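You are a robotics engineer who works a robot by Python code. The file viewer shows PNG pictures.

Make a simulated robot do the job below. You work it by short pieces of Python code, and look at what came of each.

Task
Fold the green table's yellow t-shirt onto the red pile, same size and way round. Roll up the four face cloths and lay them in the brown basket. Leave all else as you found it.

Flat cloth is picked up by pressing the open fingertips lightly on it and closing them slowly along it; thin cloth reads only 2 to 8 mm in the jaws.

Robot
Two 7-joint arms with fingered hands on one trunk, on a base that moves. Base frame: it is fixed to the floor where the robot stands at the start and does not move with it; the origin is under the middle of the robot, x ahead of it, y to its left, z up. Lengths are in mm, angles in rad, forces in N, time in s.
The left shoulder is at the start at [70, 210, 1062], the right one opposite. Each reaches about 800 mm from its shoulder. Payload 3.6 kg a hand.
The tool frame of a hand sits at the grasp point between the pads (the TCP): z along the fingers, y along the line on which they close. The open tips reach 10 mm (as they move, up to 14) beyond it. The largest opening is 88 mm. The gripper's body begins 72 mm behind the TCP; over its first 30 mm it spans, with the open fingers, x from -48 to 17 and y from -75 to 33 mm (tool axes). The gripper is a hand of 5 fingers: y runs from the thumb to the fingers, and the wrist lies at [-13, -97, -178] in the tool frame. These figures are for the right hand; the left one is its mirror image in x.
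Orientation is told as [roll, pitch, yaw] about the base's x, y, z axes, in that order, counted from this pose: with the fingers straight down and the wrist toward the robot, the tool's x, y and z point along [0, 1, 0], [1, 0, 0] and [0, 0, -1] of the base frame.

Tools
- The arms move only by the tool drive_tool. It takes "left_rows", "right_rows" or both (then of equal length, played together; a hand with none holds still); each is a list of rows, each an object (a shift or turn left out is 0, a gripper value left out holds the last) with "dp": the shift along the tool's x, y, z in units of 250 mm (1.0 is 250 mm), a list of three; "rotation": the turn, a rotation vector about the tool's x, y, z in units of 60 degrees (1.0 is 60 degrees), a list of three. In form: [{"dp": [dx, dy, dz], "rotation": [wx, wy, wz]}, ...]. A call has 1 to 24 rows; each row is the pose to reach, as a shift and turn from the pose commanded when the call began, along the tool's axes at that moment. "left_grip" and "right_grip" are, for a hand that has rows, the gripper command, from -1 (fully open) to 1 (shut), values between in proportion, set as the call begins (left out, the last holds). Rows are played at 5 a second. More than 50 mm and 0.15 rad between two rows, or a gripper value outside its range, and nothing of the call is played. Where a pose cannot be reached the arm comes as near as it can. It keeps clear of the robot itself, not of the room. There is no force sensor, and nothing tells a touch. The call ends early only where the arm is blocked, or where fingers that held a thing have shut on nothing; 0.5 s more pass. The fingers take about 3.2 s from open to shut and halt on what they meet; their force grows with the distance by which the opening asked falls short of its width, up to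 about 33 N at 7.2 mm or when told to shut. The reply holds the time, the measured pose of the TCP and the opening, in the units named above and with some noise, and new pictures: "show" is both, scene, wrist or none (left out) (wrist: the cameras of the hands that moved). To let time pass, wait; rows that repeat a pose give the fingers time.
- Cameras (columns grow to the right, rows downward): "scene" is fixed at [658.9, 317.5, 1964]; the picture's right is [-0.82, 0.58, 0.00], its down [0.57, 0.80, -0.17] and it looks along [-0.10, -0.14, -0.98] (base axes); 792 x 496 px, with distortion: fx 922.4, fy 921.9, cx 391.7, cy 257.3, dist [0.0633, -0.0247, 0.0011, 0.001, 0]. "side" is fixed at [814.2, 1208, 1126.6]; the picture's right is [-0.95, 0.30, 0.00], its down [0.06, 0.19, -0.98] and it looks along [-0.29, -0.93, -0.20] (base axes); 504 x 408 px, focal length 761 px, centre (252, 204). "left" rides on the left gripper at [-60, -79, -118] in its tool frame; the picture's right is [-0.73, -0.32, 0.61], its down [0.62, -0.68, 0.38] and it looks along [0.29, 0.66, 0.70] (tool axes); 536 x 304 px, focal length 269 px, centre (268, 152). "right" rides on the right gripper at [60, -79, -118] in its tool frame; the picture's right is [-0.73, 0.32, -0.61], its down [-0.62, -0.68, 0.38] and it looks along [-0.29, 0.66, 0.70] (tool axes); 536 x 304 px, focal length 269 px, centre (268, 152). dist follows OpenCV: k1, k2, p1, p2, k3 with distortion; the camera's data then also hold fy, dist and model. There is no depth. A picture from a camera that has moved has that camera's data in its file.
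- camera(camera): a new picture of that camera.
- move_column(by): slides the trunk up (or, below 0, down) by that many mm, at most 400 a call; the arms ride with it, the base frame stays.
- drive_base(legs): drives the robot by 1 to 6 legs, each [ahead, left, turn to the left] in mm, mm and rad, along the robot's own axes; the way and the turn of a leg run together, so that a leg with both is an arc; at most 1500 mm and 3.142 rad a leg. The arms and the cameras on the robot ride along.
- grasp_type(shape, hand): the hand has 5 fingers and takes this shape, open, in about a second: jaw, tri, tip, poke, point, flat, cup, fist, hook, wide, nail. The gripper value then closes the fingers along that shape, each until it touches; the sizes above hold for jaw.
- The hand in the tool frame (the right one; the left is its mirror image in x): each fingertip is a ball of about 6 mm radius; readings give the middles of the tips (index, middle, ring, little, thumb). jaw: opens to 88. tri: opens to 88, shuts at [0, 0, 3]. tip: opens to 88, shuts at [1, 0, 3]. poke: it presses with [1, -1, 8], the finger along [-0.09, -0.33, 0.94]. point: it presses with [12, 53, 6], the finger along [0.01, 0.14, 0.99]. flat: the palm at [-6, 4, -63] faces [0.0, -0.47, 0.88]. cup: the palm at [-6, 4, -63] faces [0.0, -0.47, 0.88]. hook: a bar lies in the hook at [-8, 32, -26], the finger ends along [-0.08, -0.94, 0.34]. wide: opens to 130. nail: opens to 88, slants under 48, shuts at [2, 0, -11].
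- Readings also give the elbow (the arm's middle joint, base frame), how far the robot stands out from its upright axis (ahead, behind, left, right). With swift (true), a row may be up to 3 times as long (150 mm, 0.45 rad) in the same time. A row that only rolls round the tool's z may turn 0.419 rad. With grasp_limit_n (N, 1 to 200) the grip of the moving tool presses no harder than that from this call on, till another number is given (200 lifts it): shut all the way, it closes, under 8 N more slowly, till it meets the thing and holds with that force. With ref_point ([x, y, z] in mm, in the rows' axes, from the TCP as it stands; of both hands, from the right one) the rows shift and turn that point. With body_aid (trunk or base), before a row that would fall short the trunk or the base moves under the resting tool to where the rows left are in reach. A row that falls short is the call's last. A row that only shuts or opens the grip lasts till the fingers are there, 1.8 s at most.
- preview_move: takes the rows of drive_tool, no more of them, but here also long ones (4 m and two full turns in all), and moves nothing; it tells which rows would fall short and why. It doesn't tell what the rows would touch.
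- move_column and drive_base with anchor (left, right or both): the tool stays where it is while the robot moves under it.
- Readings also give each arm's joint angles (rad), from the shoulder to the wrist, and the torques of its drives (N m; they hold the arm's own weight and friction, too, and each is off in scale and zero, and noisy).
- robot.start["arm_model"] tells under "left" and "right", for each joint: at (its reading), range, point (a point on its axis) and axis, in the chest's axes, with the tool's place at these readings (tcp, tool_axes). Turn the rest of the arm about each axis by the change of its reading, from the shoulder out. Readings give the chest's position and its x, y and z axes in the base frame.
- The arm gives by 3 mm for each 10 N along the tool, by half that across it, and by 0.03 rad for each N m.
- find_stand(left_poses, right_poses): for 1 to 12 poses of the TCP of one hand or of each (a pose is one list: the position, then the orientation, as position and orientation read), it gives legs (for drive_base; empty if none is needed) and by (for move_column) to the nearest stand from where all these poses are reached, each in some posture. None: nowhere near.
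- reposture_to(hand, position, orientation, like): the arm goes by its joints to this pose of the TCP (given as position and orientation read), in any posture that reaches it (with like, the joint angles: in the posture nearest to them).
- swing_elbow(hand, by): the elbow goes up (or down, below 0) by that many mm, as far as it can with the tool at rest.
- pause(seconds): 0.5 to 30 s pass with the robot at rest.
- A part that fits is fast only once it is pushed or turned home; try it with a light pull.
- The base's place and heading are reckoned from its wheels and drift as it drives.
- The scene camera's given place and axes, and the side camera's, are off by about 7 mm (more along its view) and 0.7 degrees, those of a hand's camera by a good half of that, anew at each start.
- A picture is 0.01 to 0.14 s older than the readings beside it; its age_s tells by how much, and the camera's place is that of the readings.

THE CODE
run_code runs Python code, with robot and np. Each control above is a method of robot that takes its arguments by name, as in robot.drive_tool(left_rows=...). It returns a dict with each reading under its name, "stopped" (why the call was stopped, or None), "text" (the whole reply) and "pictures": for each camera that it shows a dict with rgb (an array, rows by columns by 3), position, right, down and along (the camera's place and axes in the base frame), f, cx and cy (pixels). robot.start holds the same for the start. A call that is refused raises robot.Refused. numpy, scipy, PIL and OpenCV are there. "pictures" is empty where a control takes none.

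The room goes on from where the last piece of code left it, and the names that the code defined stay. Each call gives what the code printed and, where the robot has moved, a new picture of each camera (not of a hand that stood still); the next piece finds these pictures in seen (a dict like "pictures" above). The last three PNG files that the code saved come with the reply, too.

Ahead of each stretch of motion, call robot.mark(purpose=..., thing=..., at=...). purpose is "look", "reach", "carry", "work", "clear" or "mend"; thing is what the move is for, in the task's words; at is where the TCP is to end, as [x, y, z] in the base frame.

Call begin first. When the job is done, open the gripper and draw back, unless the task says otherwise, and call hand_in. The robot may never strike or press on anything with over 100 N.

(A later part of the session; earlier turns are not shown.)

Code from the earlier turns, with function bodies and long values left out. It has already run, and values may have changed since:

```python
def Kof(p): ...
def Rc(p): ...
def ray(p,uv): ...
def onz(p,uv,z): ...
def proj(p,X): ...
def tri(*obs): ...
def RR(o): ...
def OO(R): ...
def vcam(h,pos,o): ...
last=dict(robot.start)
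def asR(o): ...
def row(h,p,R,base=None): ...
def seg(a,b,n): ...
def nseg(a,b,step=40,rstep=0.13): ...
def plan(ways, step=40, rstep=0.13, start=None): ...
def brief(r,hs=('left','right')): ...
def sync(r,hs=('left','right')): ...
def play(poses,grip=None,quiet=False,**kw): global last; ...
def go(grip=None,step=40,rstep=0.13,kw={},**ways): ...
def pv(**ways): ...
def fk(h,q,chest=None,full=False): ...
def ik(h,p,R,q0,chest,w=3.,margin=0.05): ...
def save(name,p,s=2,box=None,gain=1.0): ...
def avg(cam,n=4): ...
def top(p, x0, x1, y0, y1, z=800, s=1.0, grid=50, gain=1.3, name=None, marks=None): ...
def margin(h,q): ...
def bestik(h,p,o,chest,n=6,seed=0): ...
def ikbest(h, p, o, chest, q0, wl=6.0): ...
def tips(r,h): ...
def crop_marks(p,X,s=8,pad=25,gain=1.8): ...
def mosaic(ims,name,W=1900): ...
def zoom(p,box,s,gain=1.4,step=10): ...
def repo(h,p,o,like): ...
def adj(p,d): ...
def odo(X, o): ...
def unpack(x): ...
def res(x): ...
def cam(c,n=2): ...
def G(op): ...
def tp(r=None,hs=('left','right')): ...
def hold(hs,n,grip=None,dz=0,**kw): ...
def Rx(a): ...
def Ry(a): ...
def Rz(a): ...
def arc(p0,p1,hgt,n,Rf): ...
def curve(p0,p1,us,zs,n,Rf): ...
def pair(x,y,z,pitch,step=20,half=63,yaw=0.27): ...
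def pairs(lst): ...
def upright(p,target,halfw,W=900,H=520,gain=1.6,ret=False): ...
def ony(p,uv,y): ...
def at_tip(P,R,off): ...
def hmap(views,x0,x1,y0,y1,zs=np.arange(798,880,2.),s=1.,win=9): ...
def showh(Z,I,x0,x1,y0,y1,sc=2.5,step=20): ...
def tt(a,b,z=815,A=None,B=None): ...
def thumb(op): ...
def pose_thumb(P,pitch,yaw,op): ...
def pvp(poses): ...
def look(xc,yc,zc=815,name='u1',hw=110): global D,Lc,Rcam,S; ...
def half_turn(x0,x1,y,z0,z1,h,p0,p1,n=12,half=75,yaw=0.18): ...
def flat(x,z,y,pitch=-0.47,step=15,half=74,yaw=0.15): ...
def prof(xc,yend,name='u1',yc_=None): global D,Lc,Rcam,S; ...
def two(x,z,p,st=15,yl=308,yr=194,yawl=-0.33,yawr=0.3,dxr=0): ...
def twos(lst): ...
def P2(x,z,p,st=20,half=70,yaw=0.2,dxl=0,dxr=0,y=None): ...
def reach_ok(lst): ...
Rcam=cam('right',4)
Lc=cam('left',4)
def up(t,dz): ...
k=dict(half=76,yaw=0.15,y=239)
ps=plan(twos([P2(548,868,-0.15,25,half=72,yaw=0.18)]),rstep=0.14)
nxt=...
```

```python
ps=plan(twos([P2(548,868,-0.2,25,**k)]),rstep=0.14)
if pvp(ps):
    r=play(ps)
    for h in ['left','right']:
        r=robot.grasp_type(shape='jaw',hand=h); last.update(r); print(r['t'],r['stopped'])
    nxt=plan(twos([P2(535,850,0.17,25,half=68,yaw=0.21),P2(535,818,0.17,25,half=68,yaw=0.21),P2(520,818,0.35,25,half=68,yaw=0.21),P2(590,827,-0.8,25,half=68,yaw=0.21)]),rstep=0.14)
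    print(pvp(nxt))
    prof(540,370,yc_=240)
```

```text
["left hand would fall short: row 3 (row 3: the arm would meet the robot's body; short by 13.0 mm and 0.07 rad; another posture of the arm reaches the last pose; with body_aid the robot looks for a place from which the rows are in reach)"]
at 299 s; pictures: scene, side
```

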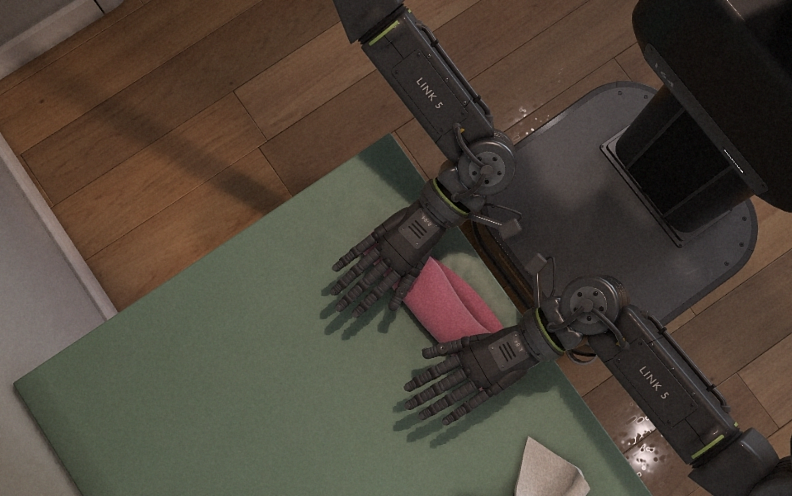

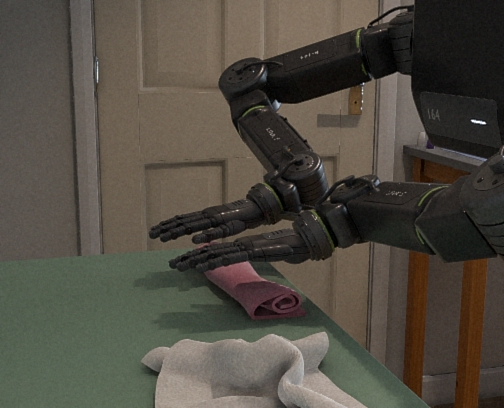

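```python
for xm,zm,pm in ((580,850,-0.4),(600,850,-0.3),(620,850,-0.2),(640,850,-0.1),(580,835,-0.1),(600,835,0.0)):
    lst=[P2(xm,zm,pm,25,**k),P2(xm-10,868,0.1,25,**k),P2(535,850,0.17,25,half=76,yaw=0.21),P2(535,818,0.17,25,half=76,yaw=0.21),P2(520,818,0.35,25,half=76,yaw=0.21),P2(590,827,-0.8,25,half=76,yaw=0.21)]
    print(xm,zm,pm,pvp(plan(twos(lst),rstep=0.14)))
print(robot.start['arm_model']['left'] if 0 else [ (j['range']) for j in robot.start['arm_model']['left']['joints']] if 'joints' in robot.start['arm_model']['left'] else robot.start['arm_model']['left'].keys())
```

```text
580 850 -0.4 True
600 850 -0.3 True
620 850 -0.2 True
640 850 -0.1 True
580 835 -0.1 True
600 835 0.0 True
dict_keys(['at', 'range', 'point', 'axis', 'slides', 'tcp', 'tool_axes'])
at 299 s; pictures: scene, side
```

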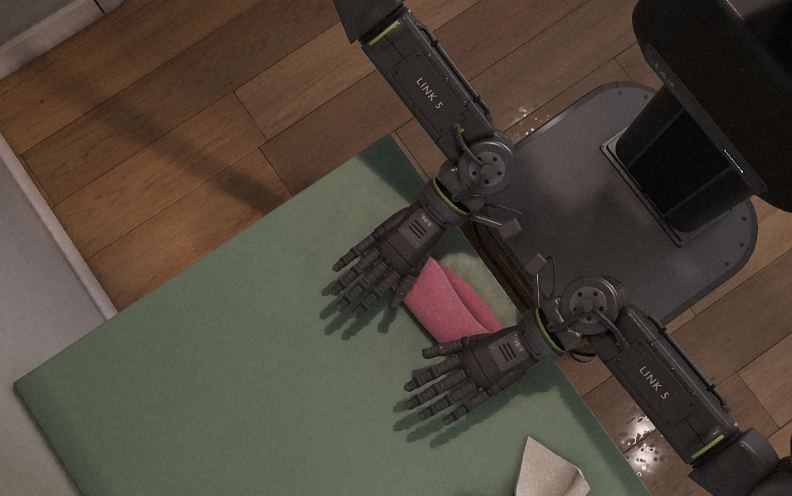

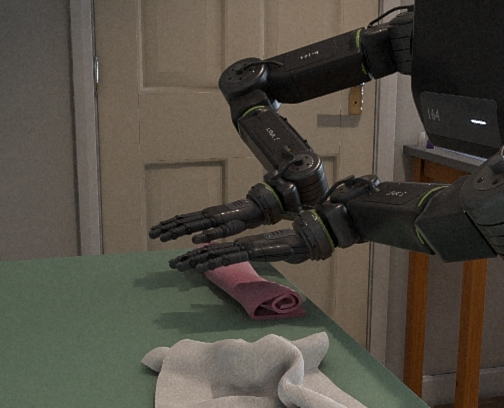

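```python
ps=plan(twos([P2(595,848,-0.25,25,**k),P2(570,866,0.1,25,half=75,yaw=0.19,y=239)]),rstep=0.14)
if pvp(ps):
    r=play(ps)
    for h in ['left','right']:
        r=robot.grasp_type(shape='jaw',hand=h); last.update(r); print(r['t'],r['stopped'])
    prof(540,370,yc_=240)
    mosaic([top(Lc,460,620,90,390,818,3,gain=1.8),top(Rcam,460,620,90,390,818,3,gain=1.8)],'u2')
```

```text
left [570.3, 316.3, 865.0] [-0.021, 0.1, -0.188] open 80.7 elbow [414.0, 627.0, 1083.0] q [1.379, 0.658, -1.623, 2.037, 0.833, -1.295, 1.309]
  right [570.3, 166.2, 865.6] [0.016, 0.098, 0.194] open 0.0 elbow [409.0, -134.0, 1130.0] q [1.59, 0.698, -1.866, 2.061, 0.89, -1.138, 1.381]
  t 300.2 stopped None chest [90.8, 253.1, 1134.0]
301.1 None
302.0 None
at 305 s; pictures: scene, right, left, side, u1.png, u2.png
```

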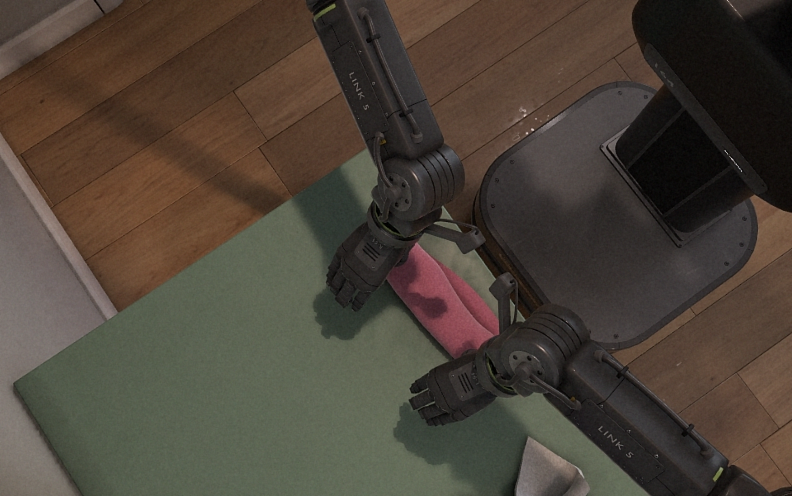

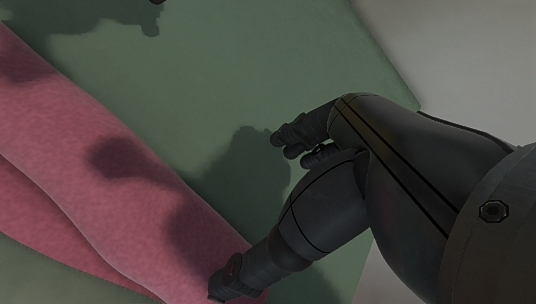

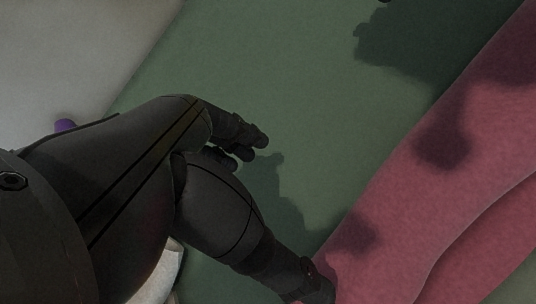

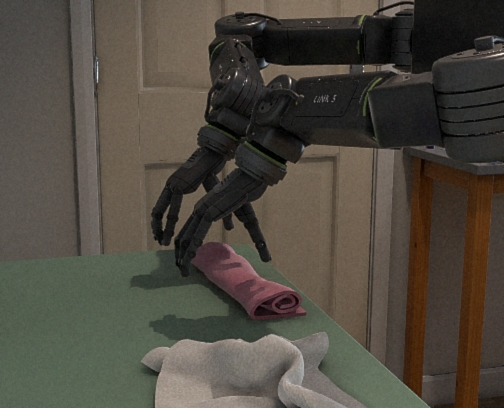

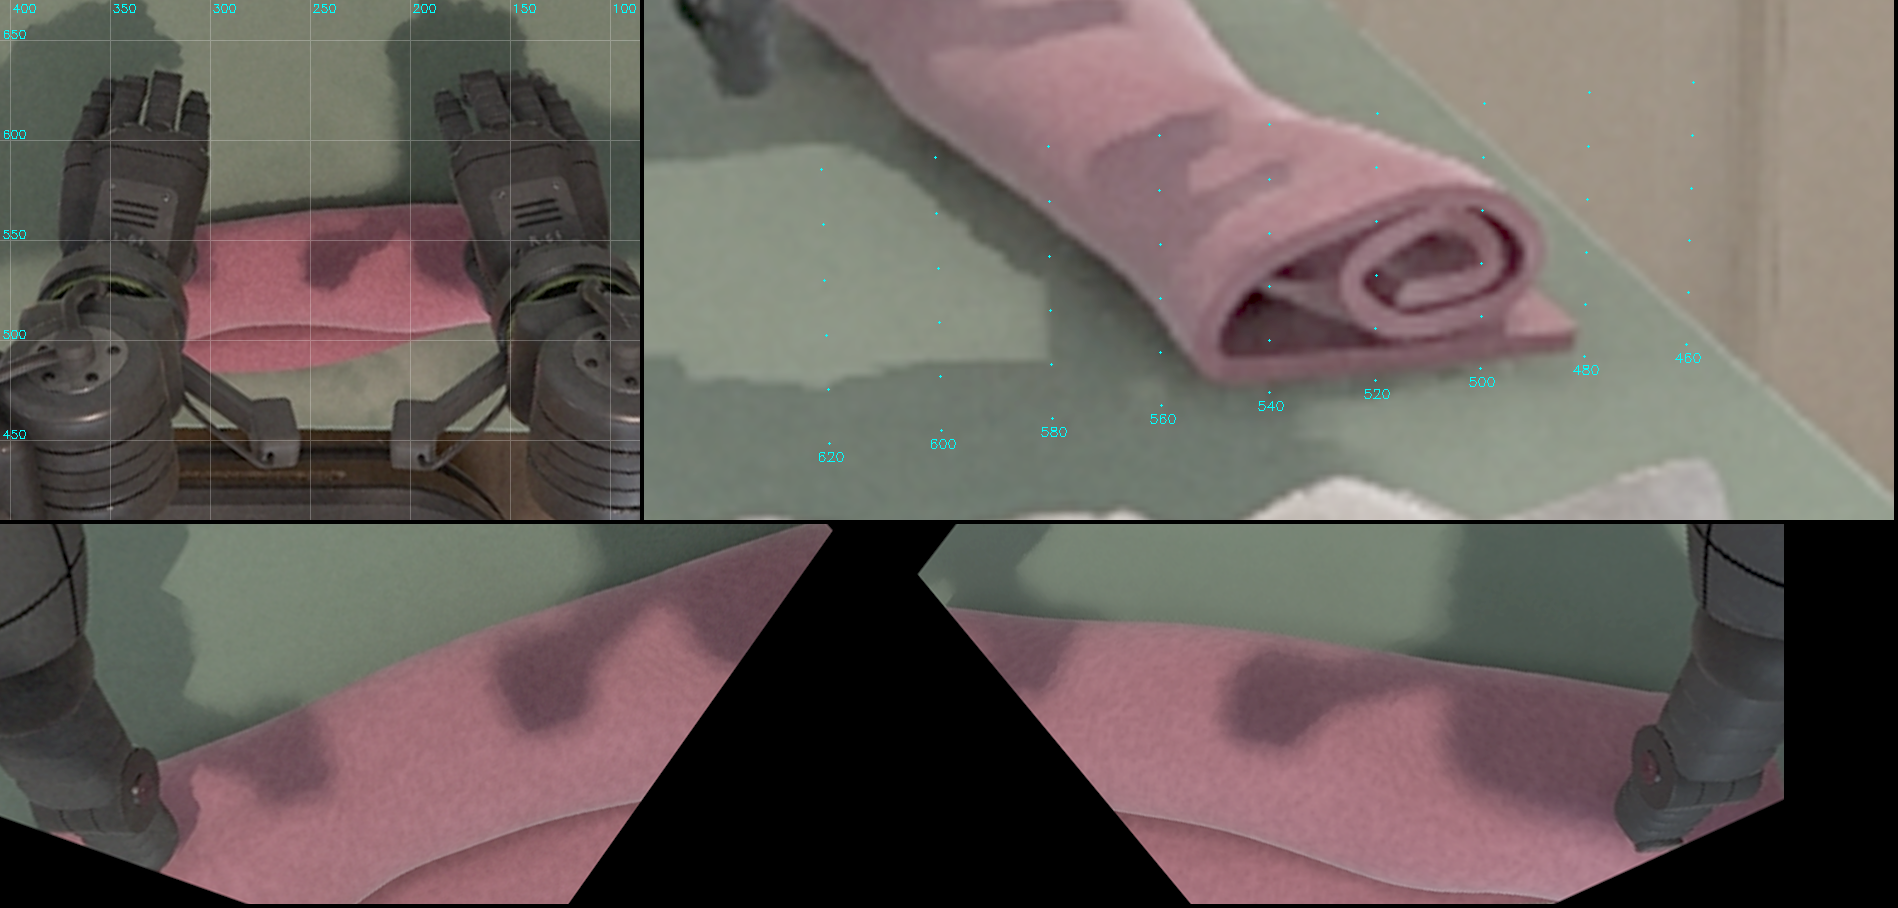

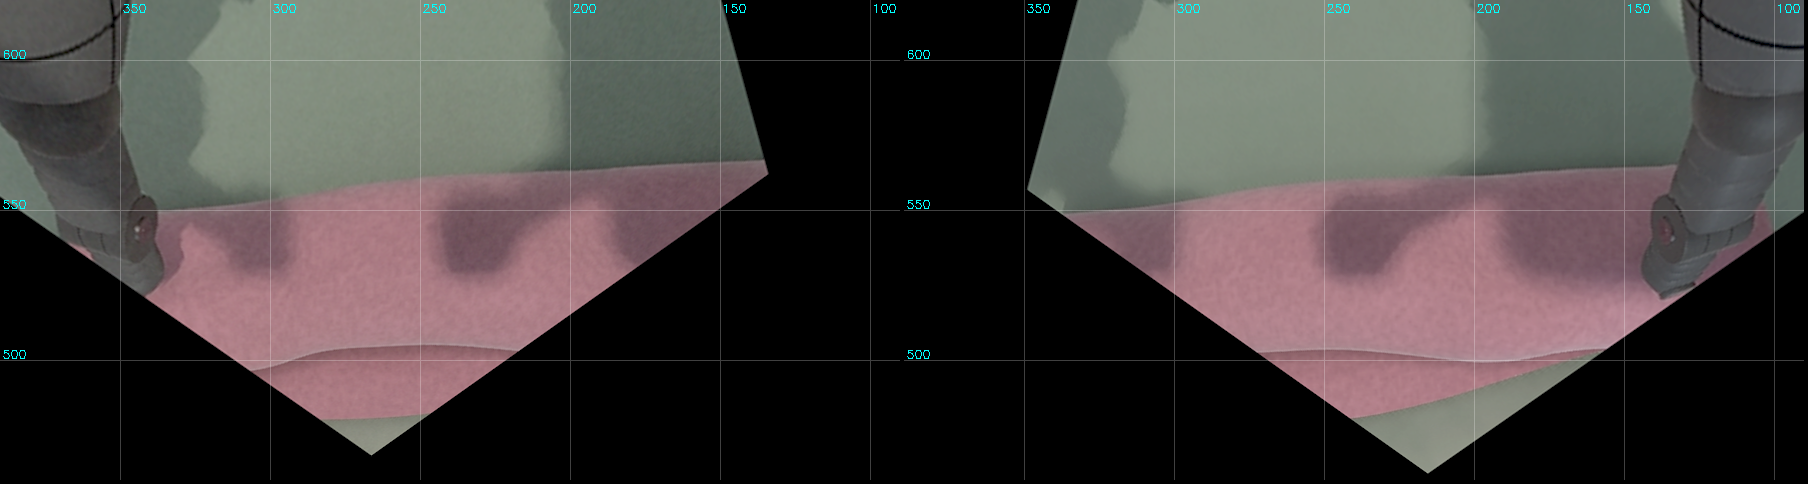

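```python
robot.mark(purpose='reach',thing='pink face cloth',at=[526,240,819])
k=dict(half=68,yaw=0.21,dxl=-3.5,dxr=3.5)
ps=plan(twos([P2(535,852,0.17,18,**k),P2(529,835,0.17,10,**k),P2(529,819,0.17,8,**k)]),rstep=0.14)
if pvp(ps):
    r=play(ps,{'left':G(72),'right':G(72)},quiet=True); tp()
    r=play(plan(twos([P2(523,818.8,0.36,0.8,**k)])),{'left':G(28),'right':G(28)}); tp()
    prof(540,370,yc_=240)
```

```text
left tool tips [[-4.5, 41.6, 2.6], [8.6, 41.8, 2.6], [23.0, 43.2, -0.2], [36.3, 43.4, -13.4], [0.1, -43.1, 2.4]] 
      z bottoms [803.2 802.7 804.7 817.1 817.3] tq [11.77, 1.16, 4.99, 0.53, -0.45, 0.15, -0.04]
   right tool tips [[4.6, 42.2, 3.1], [-9.2, 40.5, 3.2], [-22.9, 42.0, 0.8], [-36.4, 42.8, -12.0], [-0.3, -41.9, 2.8]] 
      z bottoms [803.  802.7 804.3 816.3 816.9] tq [10.6, 0.1, 5.44, 0.83, -0.45, 0.15, 0.03]
  left [521.1, 309.5, 818.7] [-0.082, 0.347, -0.223] open 16.4 elbow [423.0, 616.0, 1097.0] q [1.464, 0.613, -1.827, 1.99, 1.077, -1.159, 1.326]
  right [526.9, 174.5, 818.7] [0.082, 0.353, 0.225] open 16.4 elbow [416.0, -123.0, 1111.0] q [1.522, 0.656, -1.892, 1.988, 1.114, -1.094, 1.283]
  t 310.0 stopped None chest [90.8, 253.1, 1132.9]
   left tool tips [[-5.1, 13.4, 3.0], [8.8, 13.0, 3.0], [22.7, 8.9, 1.0], [36.8, 9.6, -9.8], [-2.6, -13.2, 0.8]] 
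      z bottoms [805.7 804.8 807.  815.8 816.6] tq [11.69, 0.23, 4.42, 0.6, -0.17, -0.01, -0.06]
   right tool tips [[4.3, 14.5, 2.5], [-9.7, 12.7, 2.8], [-22.7, 8.7, -0.2], [-35.9, 9.7, -9.6], [1.6, -12.2, 1.5]] 
      z bottoms [805.7 804.9 808.1 815.6 815.6] tq [10.66, 0.87, 5.01, 0.9, -0.17, 0.0, -0.06]
at 310 s; pictures: scene, right, left, side, u1.png
```

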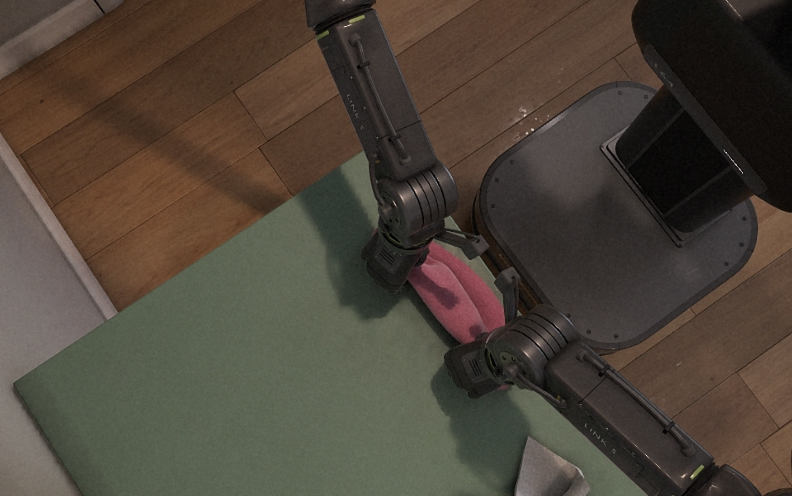

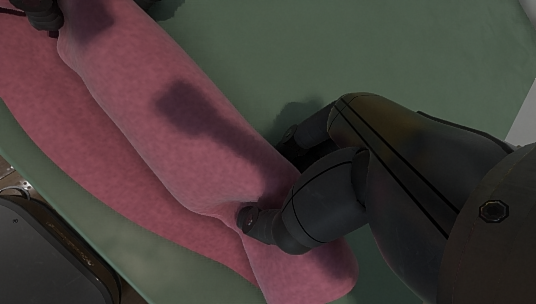

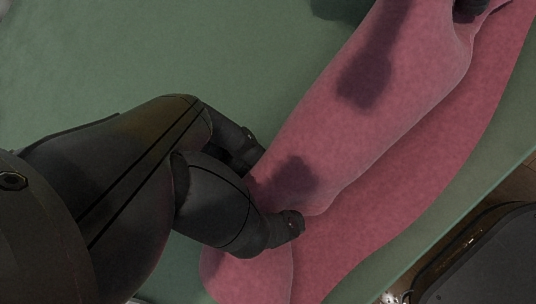

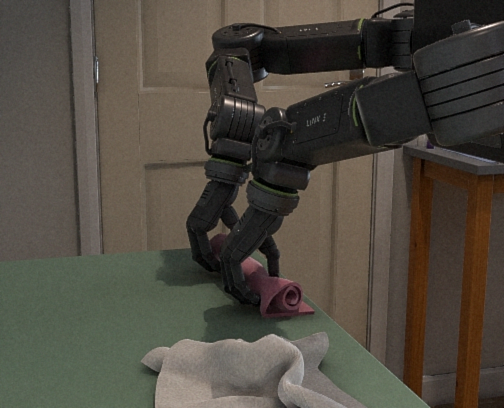

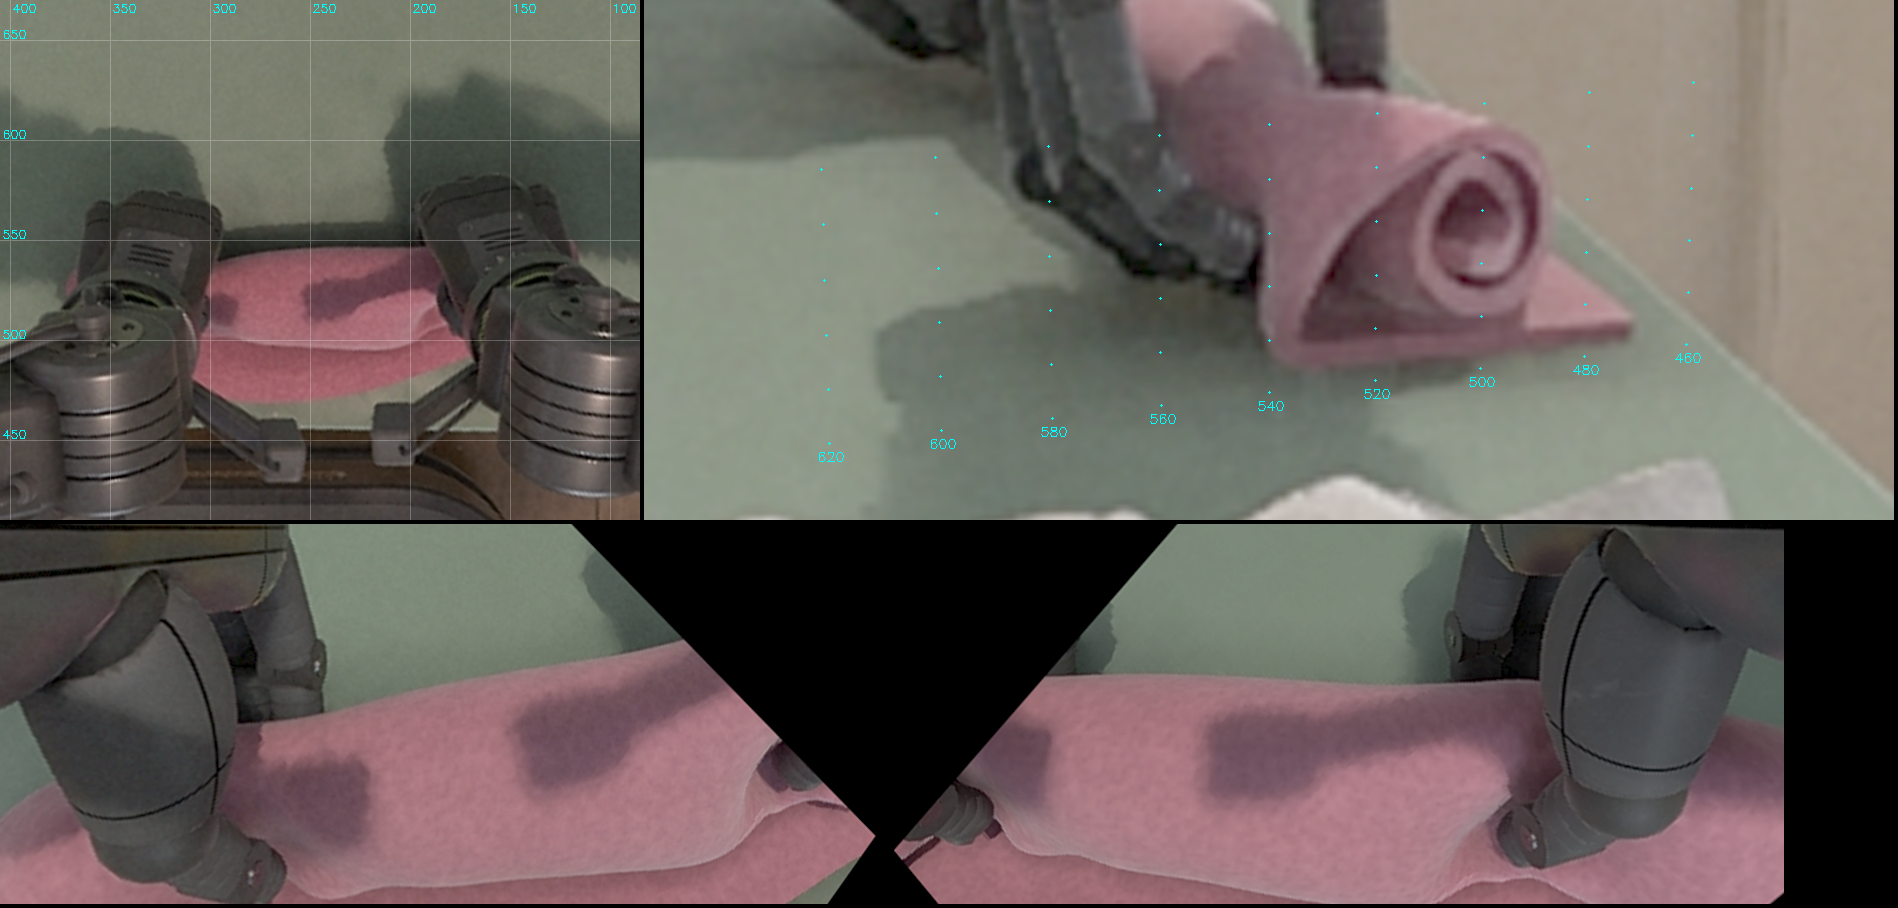

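```python
robot.mark(purpose='work',thing='pink face cloth',at=[590,240,824])
k=dict(half=68,yaw=0.21)
ps=plan(twos([P2(545,821,0.0,12,dxl=-2,dxr=2,**k),P2(572,823,-0.42,12,**k),P2(590,824.5,-0.82,10,**k)]),rstep=0.14)
if pvp(ps):
    r=play(ps); tp(); prof(590,370,yc_=240)
```

```text
left [590.7, 309.8, 824.1] [0.218, -0.796, -0.304] open 10.9 elbow [373.0, 618.0, 976.0] q [0.967, 0.62, -1.815, 2.016, -0.653, -1.414, 1.676]
  right [589.7, 174.5, 825.2] [-0.223, -0.792, 0.305] open 16.4 elbow [373.0, -127.0, 994.0] q [1.037, 0.67, -1.895, 2.047, -0.642, -1.414, 1.733]
  t 312.6 stopped None chest [89.7, 253.2, 1133.0]
   left tool tips [[-4.5, 11.2, 4.2], [9.0, 10.5, 4.3], [23.1, 6.1, 1.2], [36.3, 6.0, -9.5], [-1.9, -14.3, 1.5]] 
      z bottoms [822.6 824.  825.1 834.4 806.6] tq [9.66, 1.13, 3.83, 1.8, -0.64, -0.27, 0.0]
   right tool tips [[4.9, 13.8, 3.5], [-9.7, 12.7, 2.8], [-23.2, 8.3, 0.7], [-36.4, 8.9, -9.4], [-0.8, -13.4, 2.0]] 
      z bottoms [825.9 827.8 828.2 837.6 808.4] tq [8.29, 2.17, 4.32, 1.73, -0.52, -0.25, -0.08]
at 313 s; pictures: scene, right, left, side, u1.png
```

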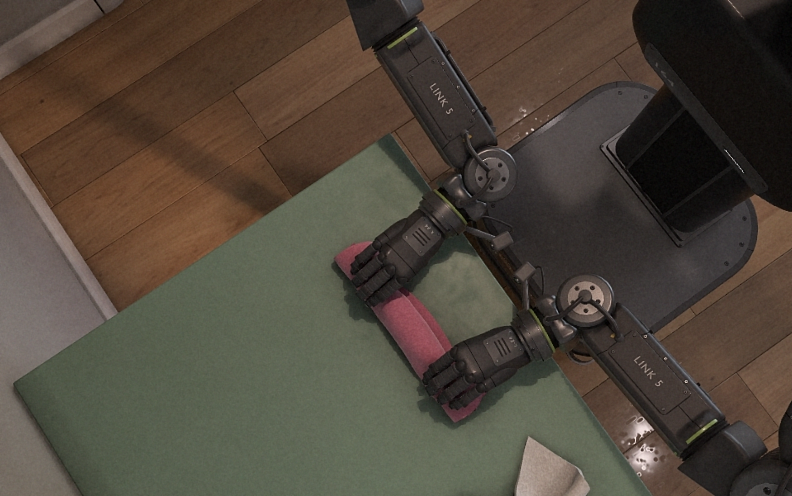

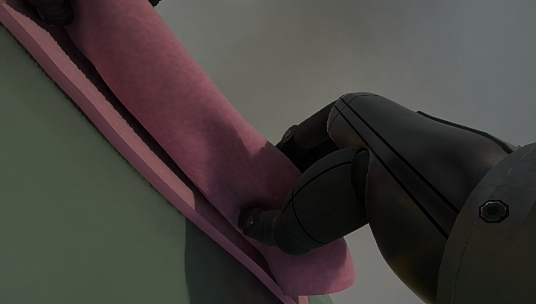

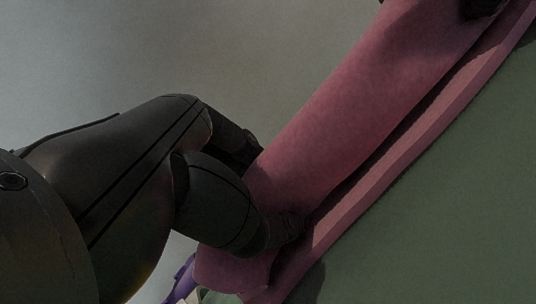

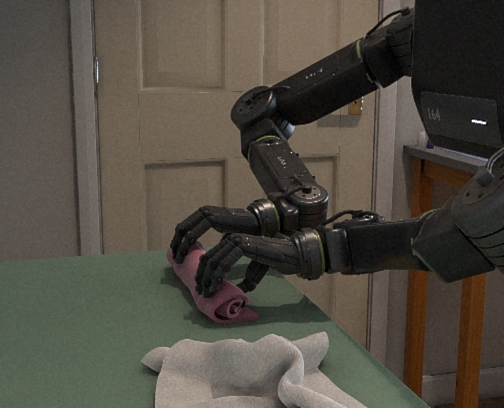

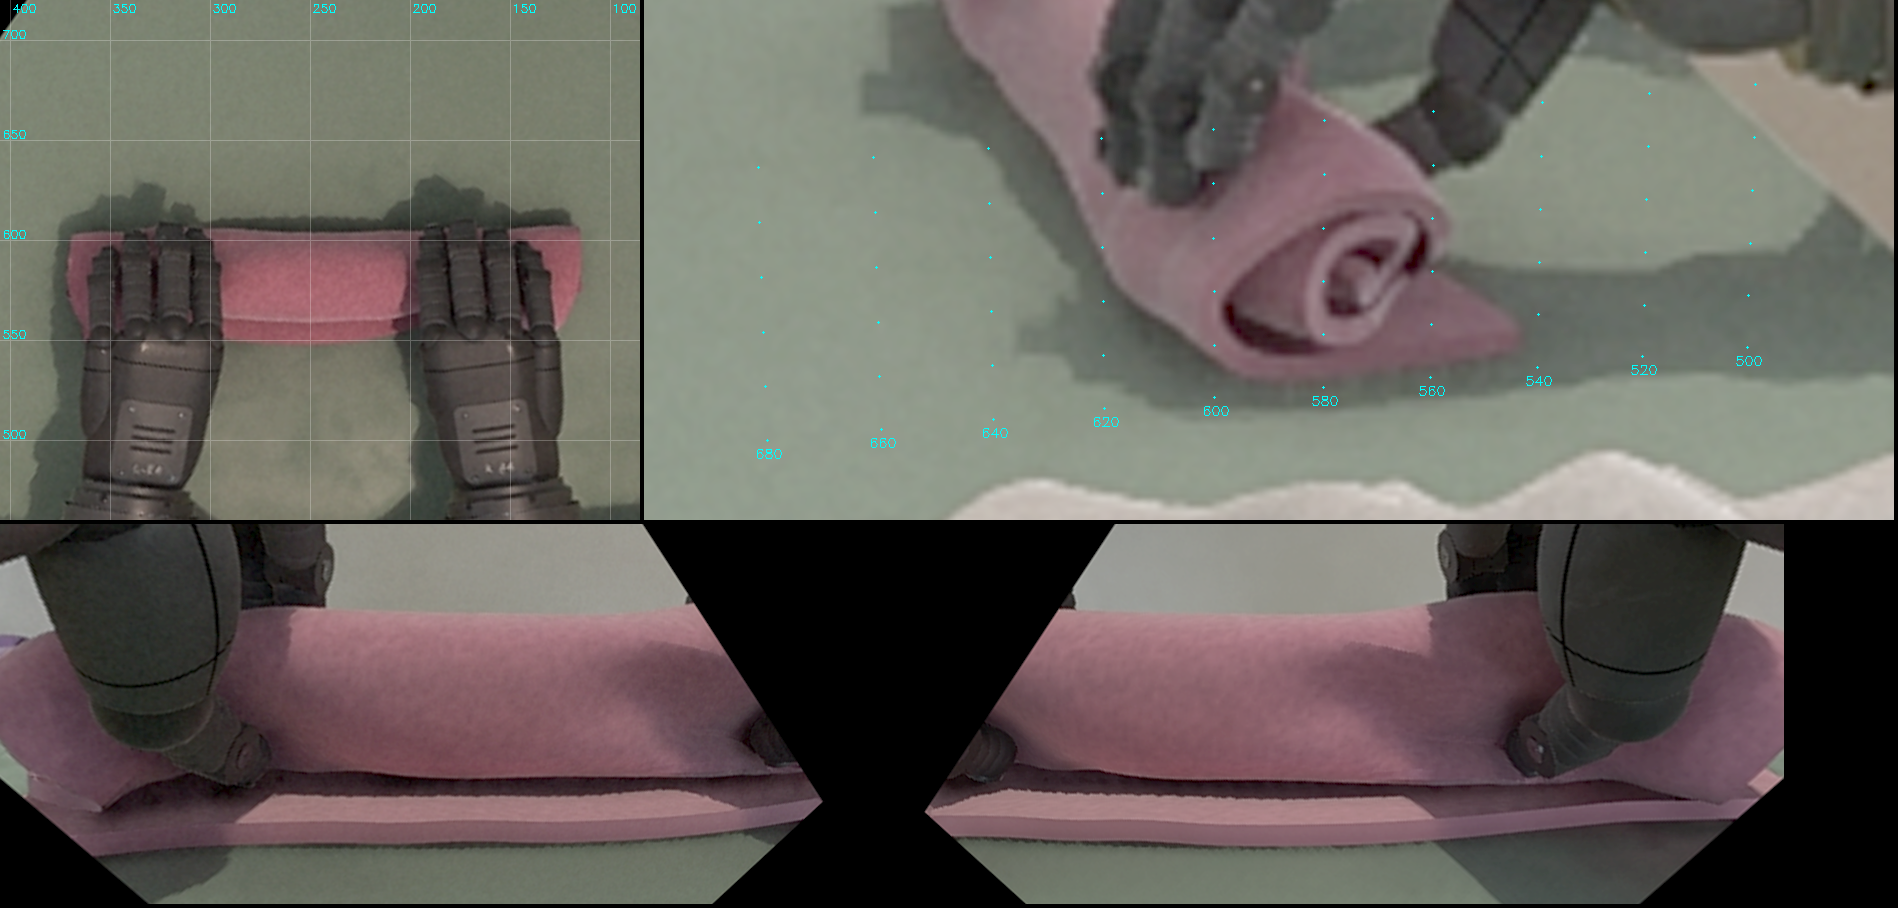

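```python
robot.mark(purpose='clear',thing='pink face cloth',at=[560,240,865])
k=dict(half=68,yaw=0.21)
a=[P2(586,834,-0.82,2.6,**k),P2(570,843,-0.8,8,**k),P2(556,872,-0.55,16,**k)]
W=twos(a)
W['left']+=[((575,285,885),Ry(-0.1)@RR((0,0,-0.12)),25),((592,233,872),Ry(0.25)@RR((0,0,0)),25)]
W['right']+=[((560,90,900),RR((0,-0.4,0.6)),30),((590,10,915),RR((0,-0.3,1.15)),30)]
ps=plan(W,rstep=0.14)
if pvp(ps):
    r=play(ps,{'left':G(62),'right':G(50)}); prof(590,370,yc_=240)
    mosaic([top(Lc,510,670,90,390,818,3,gain=1.8),upright(Rcam,(590,115,820),70,900,560,gain=2)],'u2')
```

```text
["left hand would fall short: row 13, 14, 15, 16, 17, 18 (row 13: the arm would meet the robot's body; short by 7.0 mm and 0.105 rad; another posture of the arm reaches the last pose; with body_aid the robot looks for a place from which the rows are in reach)"]
at 313 s; pictures: scene, side
```

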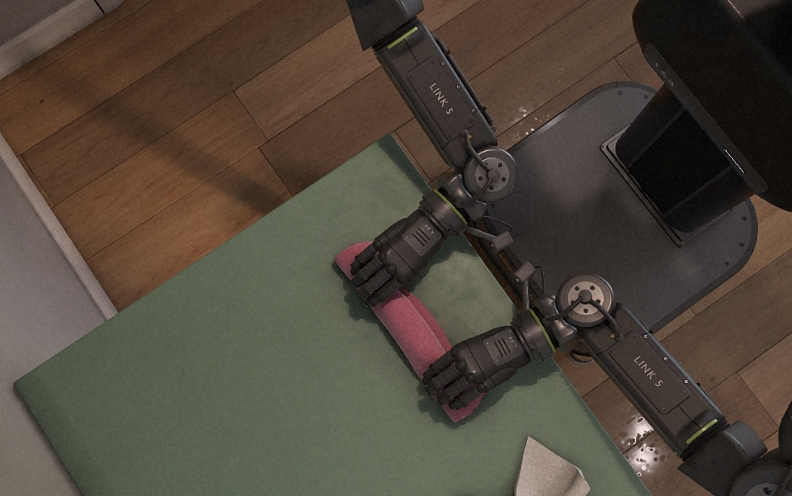

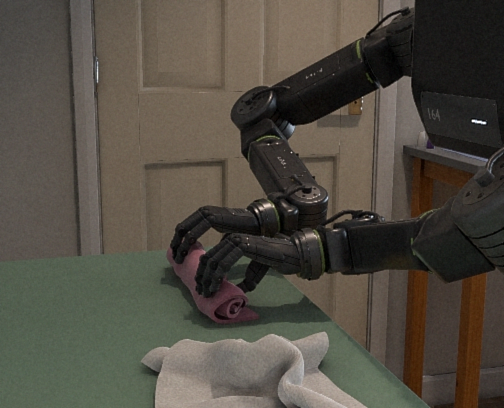

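```python
best=None
for (x1,z1,p1),(x2,z2,p2) in (((564,866,-0.6),(605,874,-0.15)),((566,866,-0.62),(620,874,-0.2)),((570,868,-0.66),(640,876,-0.2))):
    W=twos([P2(586,834,-0.82,2.6,**k),P2(570,843,-0.8,8,**k),P2(x1,z1,p1,16,**k)])
    W['left']+=[((x2,285,z2),Ry(p2)@RR((0,0,-0.18)),25),((598,233,872),Ry(0.25)@RR((0,0,-0.05)),25)]
    W['right']+=[((570,90,900),RR((0,-0.4,0.6)),30),((590,10,915),RR((0,-0.3,1.15)),30)]
    ps=plan(W,rstep=0.14); ok=pvp(ps); print(ok,len(ps['left']))
    if ok and best is None: best=ps
```

```text
["left hand would fall short: row 13, 14, 15, 16, 17 (row 13: the arm would meet the robot's body; short by 13.0 mm and 0.122 rad; another posture of the arm reaches the last pose; with body_aid the robot looks for a place from which the rows are in reach)"]
False 17
True 17
True 17
at 313 s; pictures: scene, side
```

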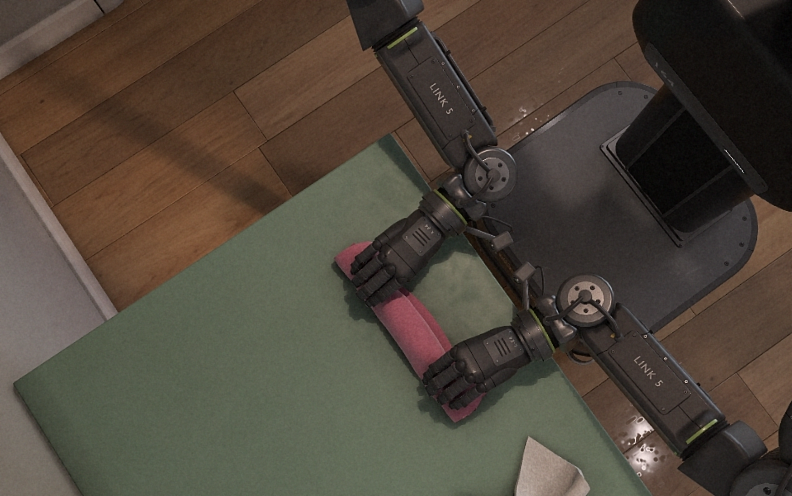

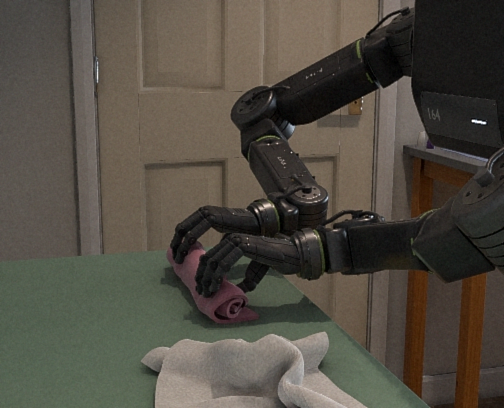

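```python
r=play(best,{'left':G(56),'right':G(50)}); prof(590,370,yc_=240)
mosaic([top(Lc,510,670,90,390,818,3,gain=1.8),upright(Rcam,(590,115,820),70,900,560,gain=2)],'u2')
```

```text
left [599.4, 234.6, 871.4] [-0.01, 0.251, -0.051] open 55.4 elbow [455.0, 530.0, 1087.0] q [1.414, 0.316, -1.583, 1.656, 1.033, -1.414, 1.342]
  right [590.1, 12.1, 915.2] [-0.002, -0.3, 1.15] open 51.1 elbow [276.0, -241.0, 1113.0] q [1.4, 1.258, -1.6, 1.77, 2.285, -0.724, -1.068]
  t 317.4 stopped None chest [90.6, 251.8, 1134.4]
at 317 s; pictures: scene, right, left, side, u1.png, u2.png
```

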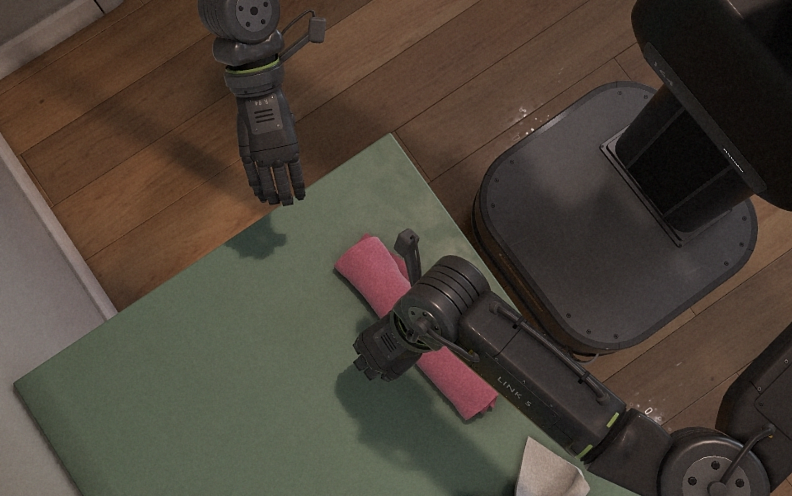

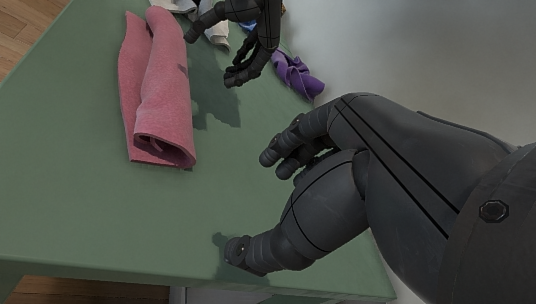

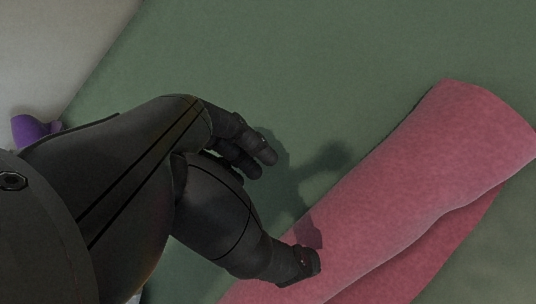

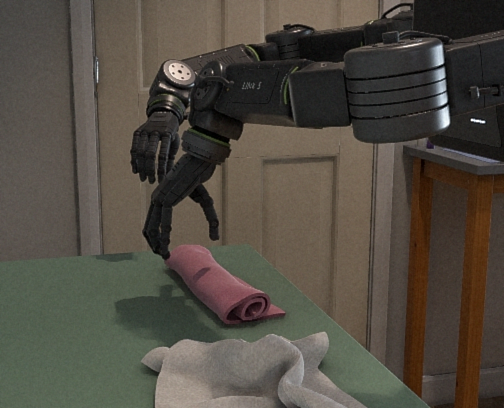

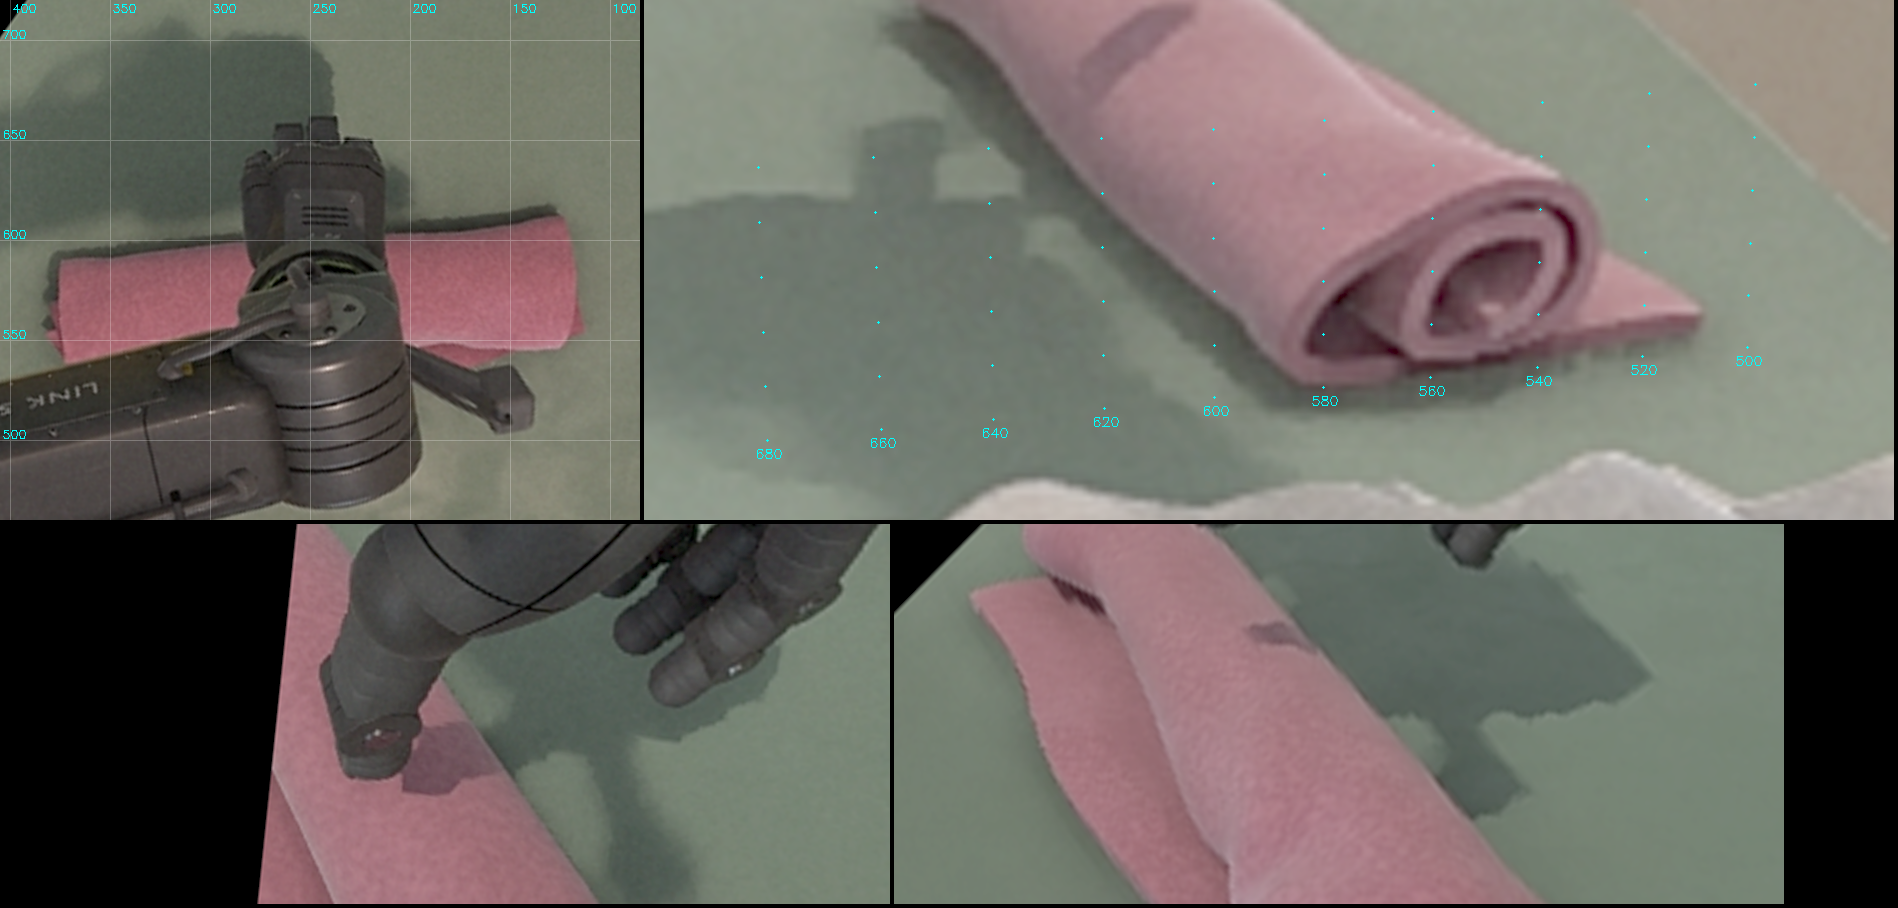

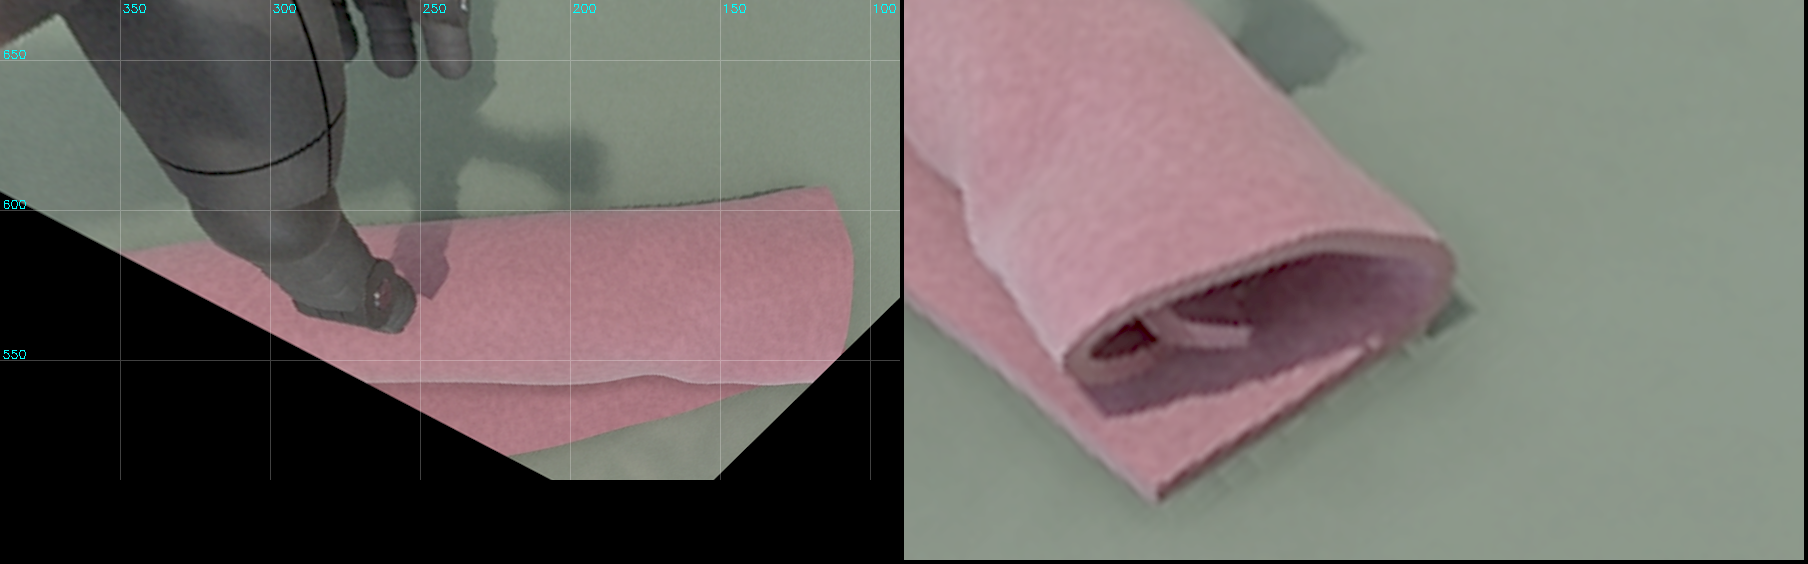

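```python
q0=np.array([1.45,0.45,-1.8,1.5,0.8,-1.1,1.1])
def feas(chest,x,z,p,half=92,yaw=0.05):
    R=Ry(p)@RR((0,0,-yaw))
    q,e=ikbest('left',(x,chest[1]+half,z),R,chest,q0,wl=2.)
    return q,e
for cz in (1134,1200,1270):
    print('chest z',cz)
    ch=np.array([90,252,cz])
    for p in (-0.85,-0.5,0.4,0.6,0.8,1.0):
        s=''
        for x in (520,560,600,640,680,720):
            q,e=feas(ch,x,825,p)
            s+=('  %4d:%5.2f/%4.2f'%(x,q[5],q[3]) if e<1.5 else '  %4d:   ---    '%x)
        print('  p %5.2f'%p,s)
    s=''
    for x in (490,510,530,550):
        q,e=feas(ch,x,1045,-0.25); s+=('  %4d:%5.2f/%4.2f'%(x,q[5],q[3]) if e<1.5 else '  %4d:   ---    '%x)
    print('  lift',s)
    s=''
    for x in (740,760,780,800):
        q,e=feas(ch,x,821,0.1); s+=('  %4d:%5.2f/%4.2f'%(x,q[5],q[3]) if e<1.5 else '  %4d:   ---    '%x)
    print('  far',s)
```

```text
chest z 1134
  p -0.85    520:-0.85/2.19   560:-0.84/2.10   600:-0.85/1.99   640:-0.92/1.87   680:-0.88/1.74   720:-0.89/1.58
  p -0.50    520:-1.09/2.31   560:-1.15/2.21   600:-1.19/2.08   640:-1.11/1.95   680:-1.08/1.80   720:-1.01/1.64
  p  0.40    520:-1.09/2.00   560:-1.08/1.83   600:-1.06/1.65   640:-1.06/1.45   680:-1.06/1.22   720:-1.08/0.91
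  p  0.60    520:-1.09/1.83   560:-1.10/1.65   600:-1.11/1.45   640:-1.13/1.21   680:-1.18/0.91   720:-1.31/0.26
  p  0.80    520:-1.14/1.65   560:-1.17/1.44   600:-1.21/1.21   640:-1.28/0.90   680:   ---       720:   ---    
  p  1.00    520:-1.23/1.44   560:-1.29/1.20   600:-1.38/0.89   640:   ---       680:   ---       720:   ---    
  lift    490:   ---       510:-1.20/2.50   530:-1.19/2.44   550:-1.18/2.37
  far    740:-0.96/1.18   760:-0.95/1.03   780:-0.93/0.86   800:-0.91/0.63
chest z 1200
  p -0.85    520:-0.86/1.96   560:-0.85/1.87   600:-0.87/1.77   640:-0.87/1.66   680:-0.83/1.52   720:-0.80/1.36
  p -0.50    520:-1.01/2.12   560:-1.04/2.02   600:-1.00/1.91   640:-0.98/1.78   680:-0.94/1.63   720:-0.87/1.46
  p  0.40    520:-1.08/1.89   560:-1.06/1.73   600:-1.04/1.55   640:-1.03/1.34   680:-1.02/1.09   720:-1.03/0.74
  p  0.60    520:-1.07/1.73   560:-1.07/1.55   600:-1.08/1.34   640:-1.10/1.09   680:-1.14/0.73   720:   ---    
  p  0.80    520:-1.11/1.53   560:-1.13/1.33   600:-1.18/1.07   640:-1.26/0.71   680:   ---       720:   ---    
  p  1.00    520:-1.20/1.30   560:-1.26/1.05   600:-1.37/0.67   640:   ---       680:   ---       720:   ---    
  lift    490:   ---       510:   ---       530:-1.24/2.46   550:-1.22/2.39
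  far    740:-0.90/1.03   760:-0.87/0.86   780:-0.83/0.64   800:   ---    
chest z 1270
  p -0.85    520:-0.90/1.67   560:-0.88/1.59   600:-0.87/1.49   640:-0.85/1.36   680:-0.83/1.21   720:-0.80/1.01
  p -0.50    520:-0.95/1.88   560:-0.94/1.79   600:-0.93/1.68   640:-0.90/1.54   680:-0.82/1.39   720:-0.74/1.20
  p  0.40    520:-1.05/1.73   560:-1.02/1.57   600:-0.99/1.38   640:-0.98/1.16   680:-0.97/0.86   720:   ---    
  p  0.60    520:-1.04/1.56   560:-1.03/1.38   600:-1.04/1.15   640:-1.06/0.86   680:   ---       720:   ---    
  p  0.80    520:-1.08/1.36   560:-1.11/1.13   600:-1.15/0.82   640:   ---       680:   ---       720:   ---    
  p  1.00    520:-1.18/1.09   560:-1.26/0.77   600:   ---       640:   ---       680:   ---       720:   ---    
  lift    490:   ---       510:-1.34/2.48   530:-1.32/2.42   550:-1.29/2.35
  far    740:-0.77/0.75   760:-0.70/0.47   780:   ---       800:   ---
at 317 s; pictures: none, as the robot has not moved
```

```python
robot.mark(purpose='mend',thing='pink face cloth',at=[566,236,818])
def from_thumb(T,p,w,yaw=0.,h='left'):
    R=Ry(p)@RR((0,0,yaw)); return np.array(T,float)-R@np.array([0,-(w/2+6.3),2.7]),R
T=(521,236,808.5)
P0,R0=from_thumb(T,-0.25,2)
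ps=plan({'left':[((570,236,874),Ry(0.05),12),(P0+[-4,0,48],R0,12),(P0+[-2,0,18],R0,12),(P0,R0,7)]},rstep=0.14)
op=[from_thumb(T,-0.25+0.14*t,2+80*t) for t in np.linspace(0,1,16)[1:]]
print(len(ps['left']),P0,op[-1][0])
if pvp({'left':ps['left']+op}):
    r=play(ps,{'left':G(2)}); tp(hs=['left']); prof(560,370,yc_=240)
```

```text
49 [527.4 236.  812.9] [564.3 236.  827.7]
['left hand would fall short: row 3, 4, 5, 6, 7, 8, 9, 10, 11, 12, 17 (row 3: joint 3, 6 at its end (1 is at the shoulder); short by 1.0 mm and 0.14 rad; another posture of the arm reaches the last pose; with body_aid the robot looks for a place from which the rows are in reach)']
at 317 s; pictures: scene, side
```

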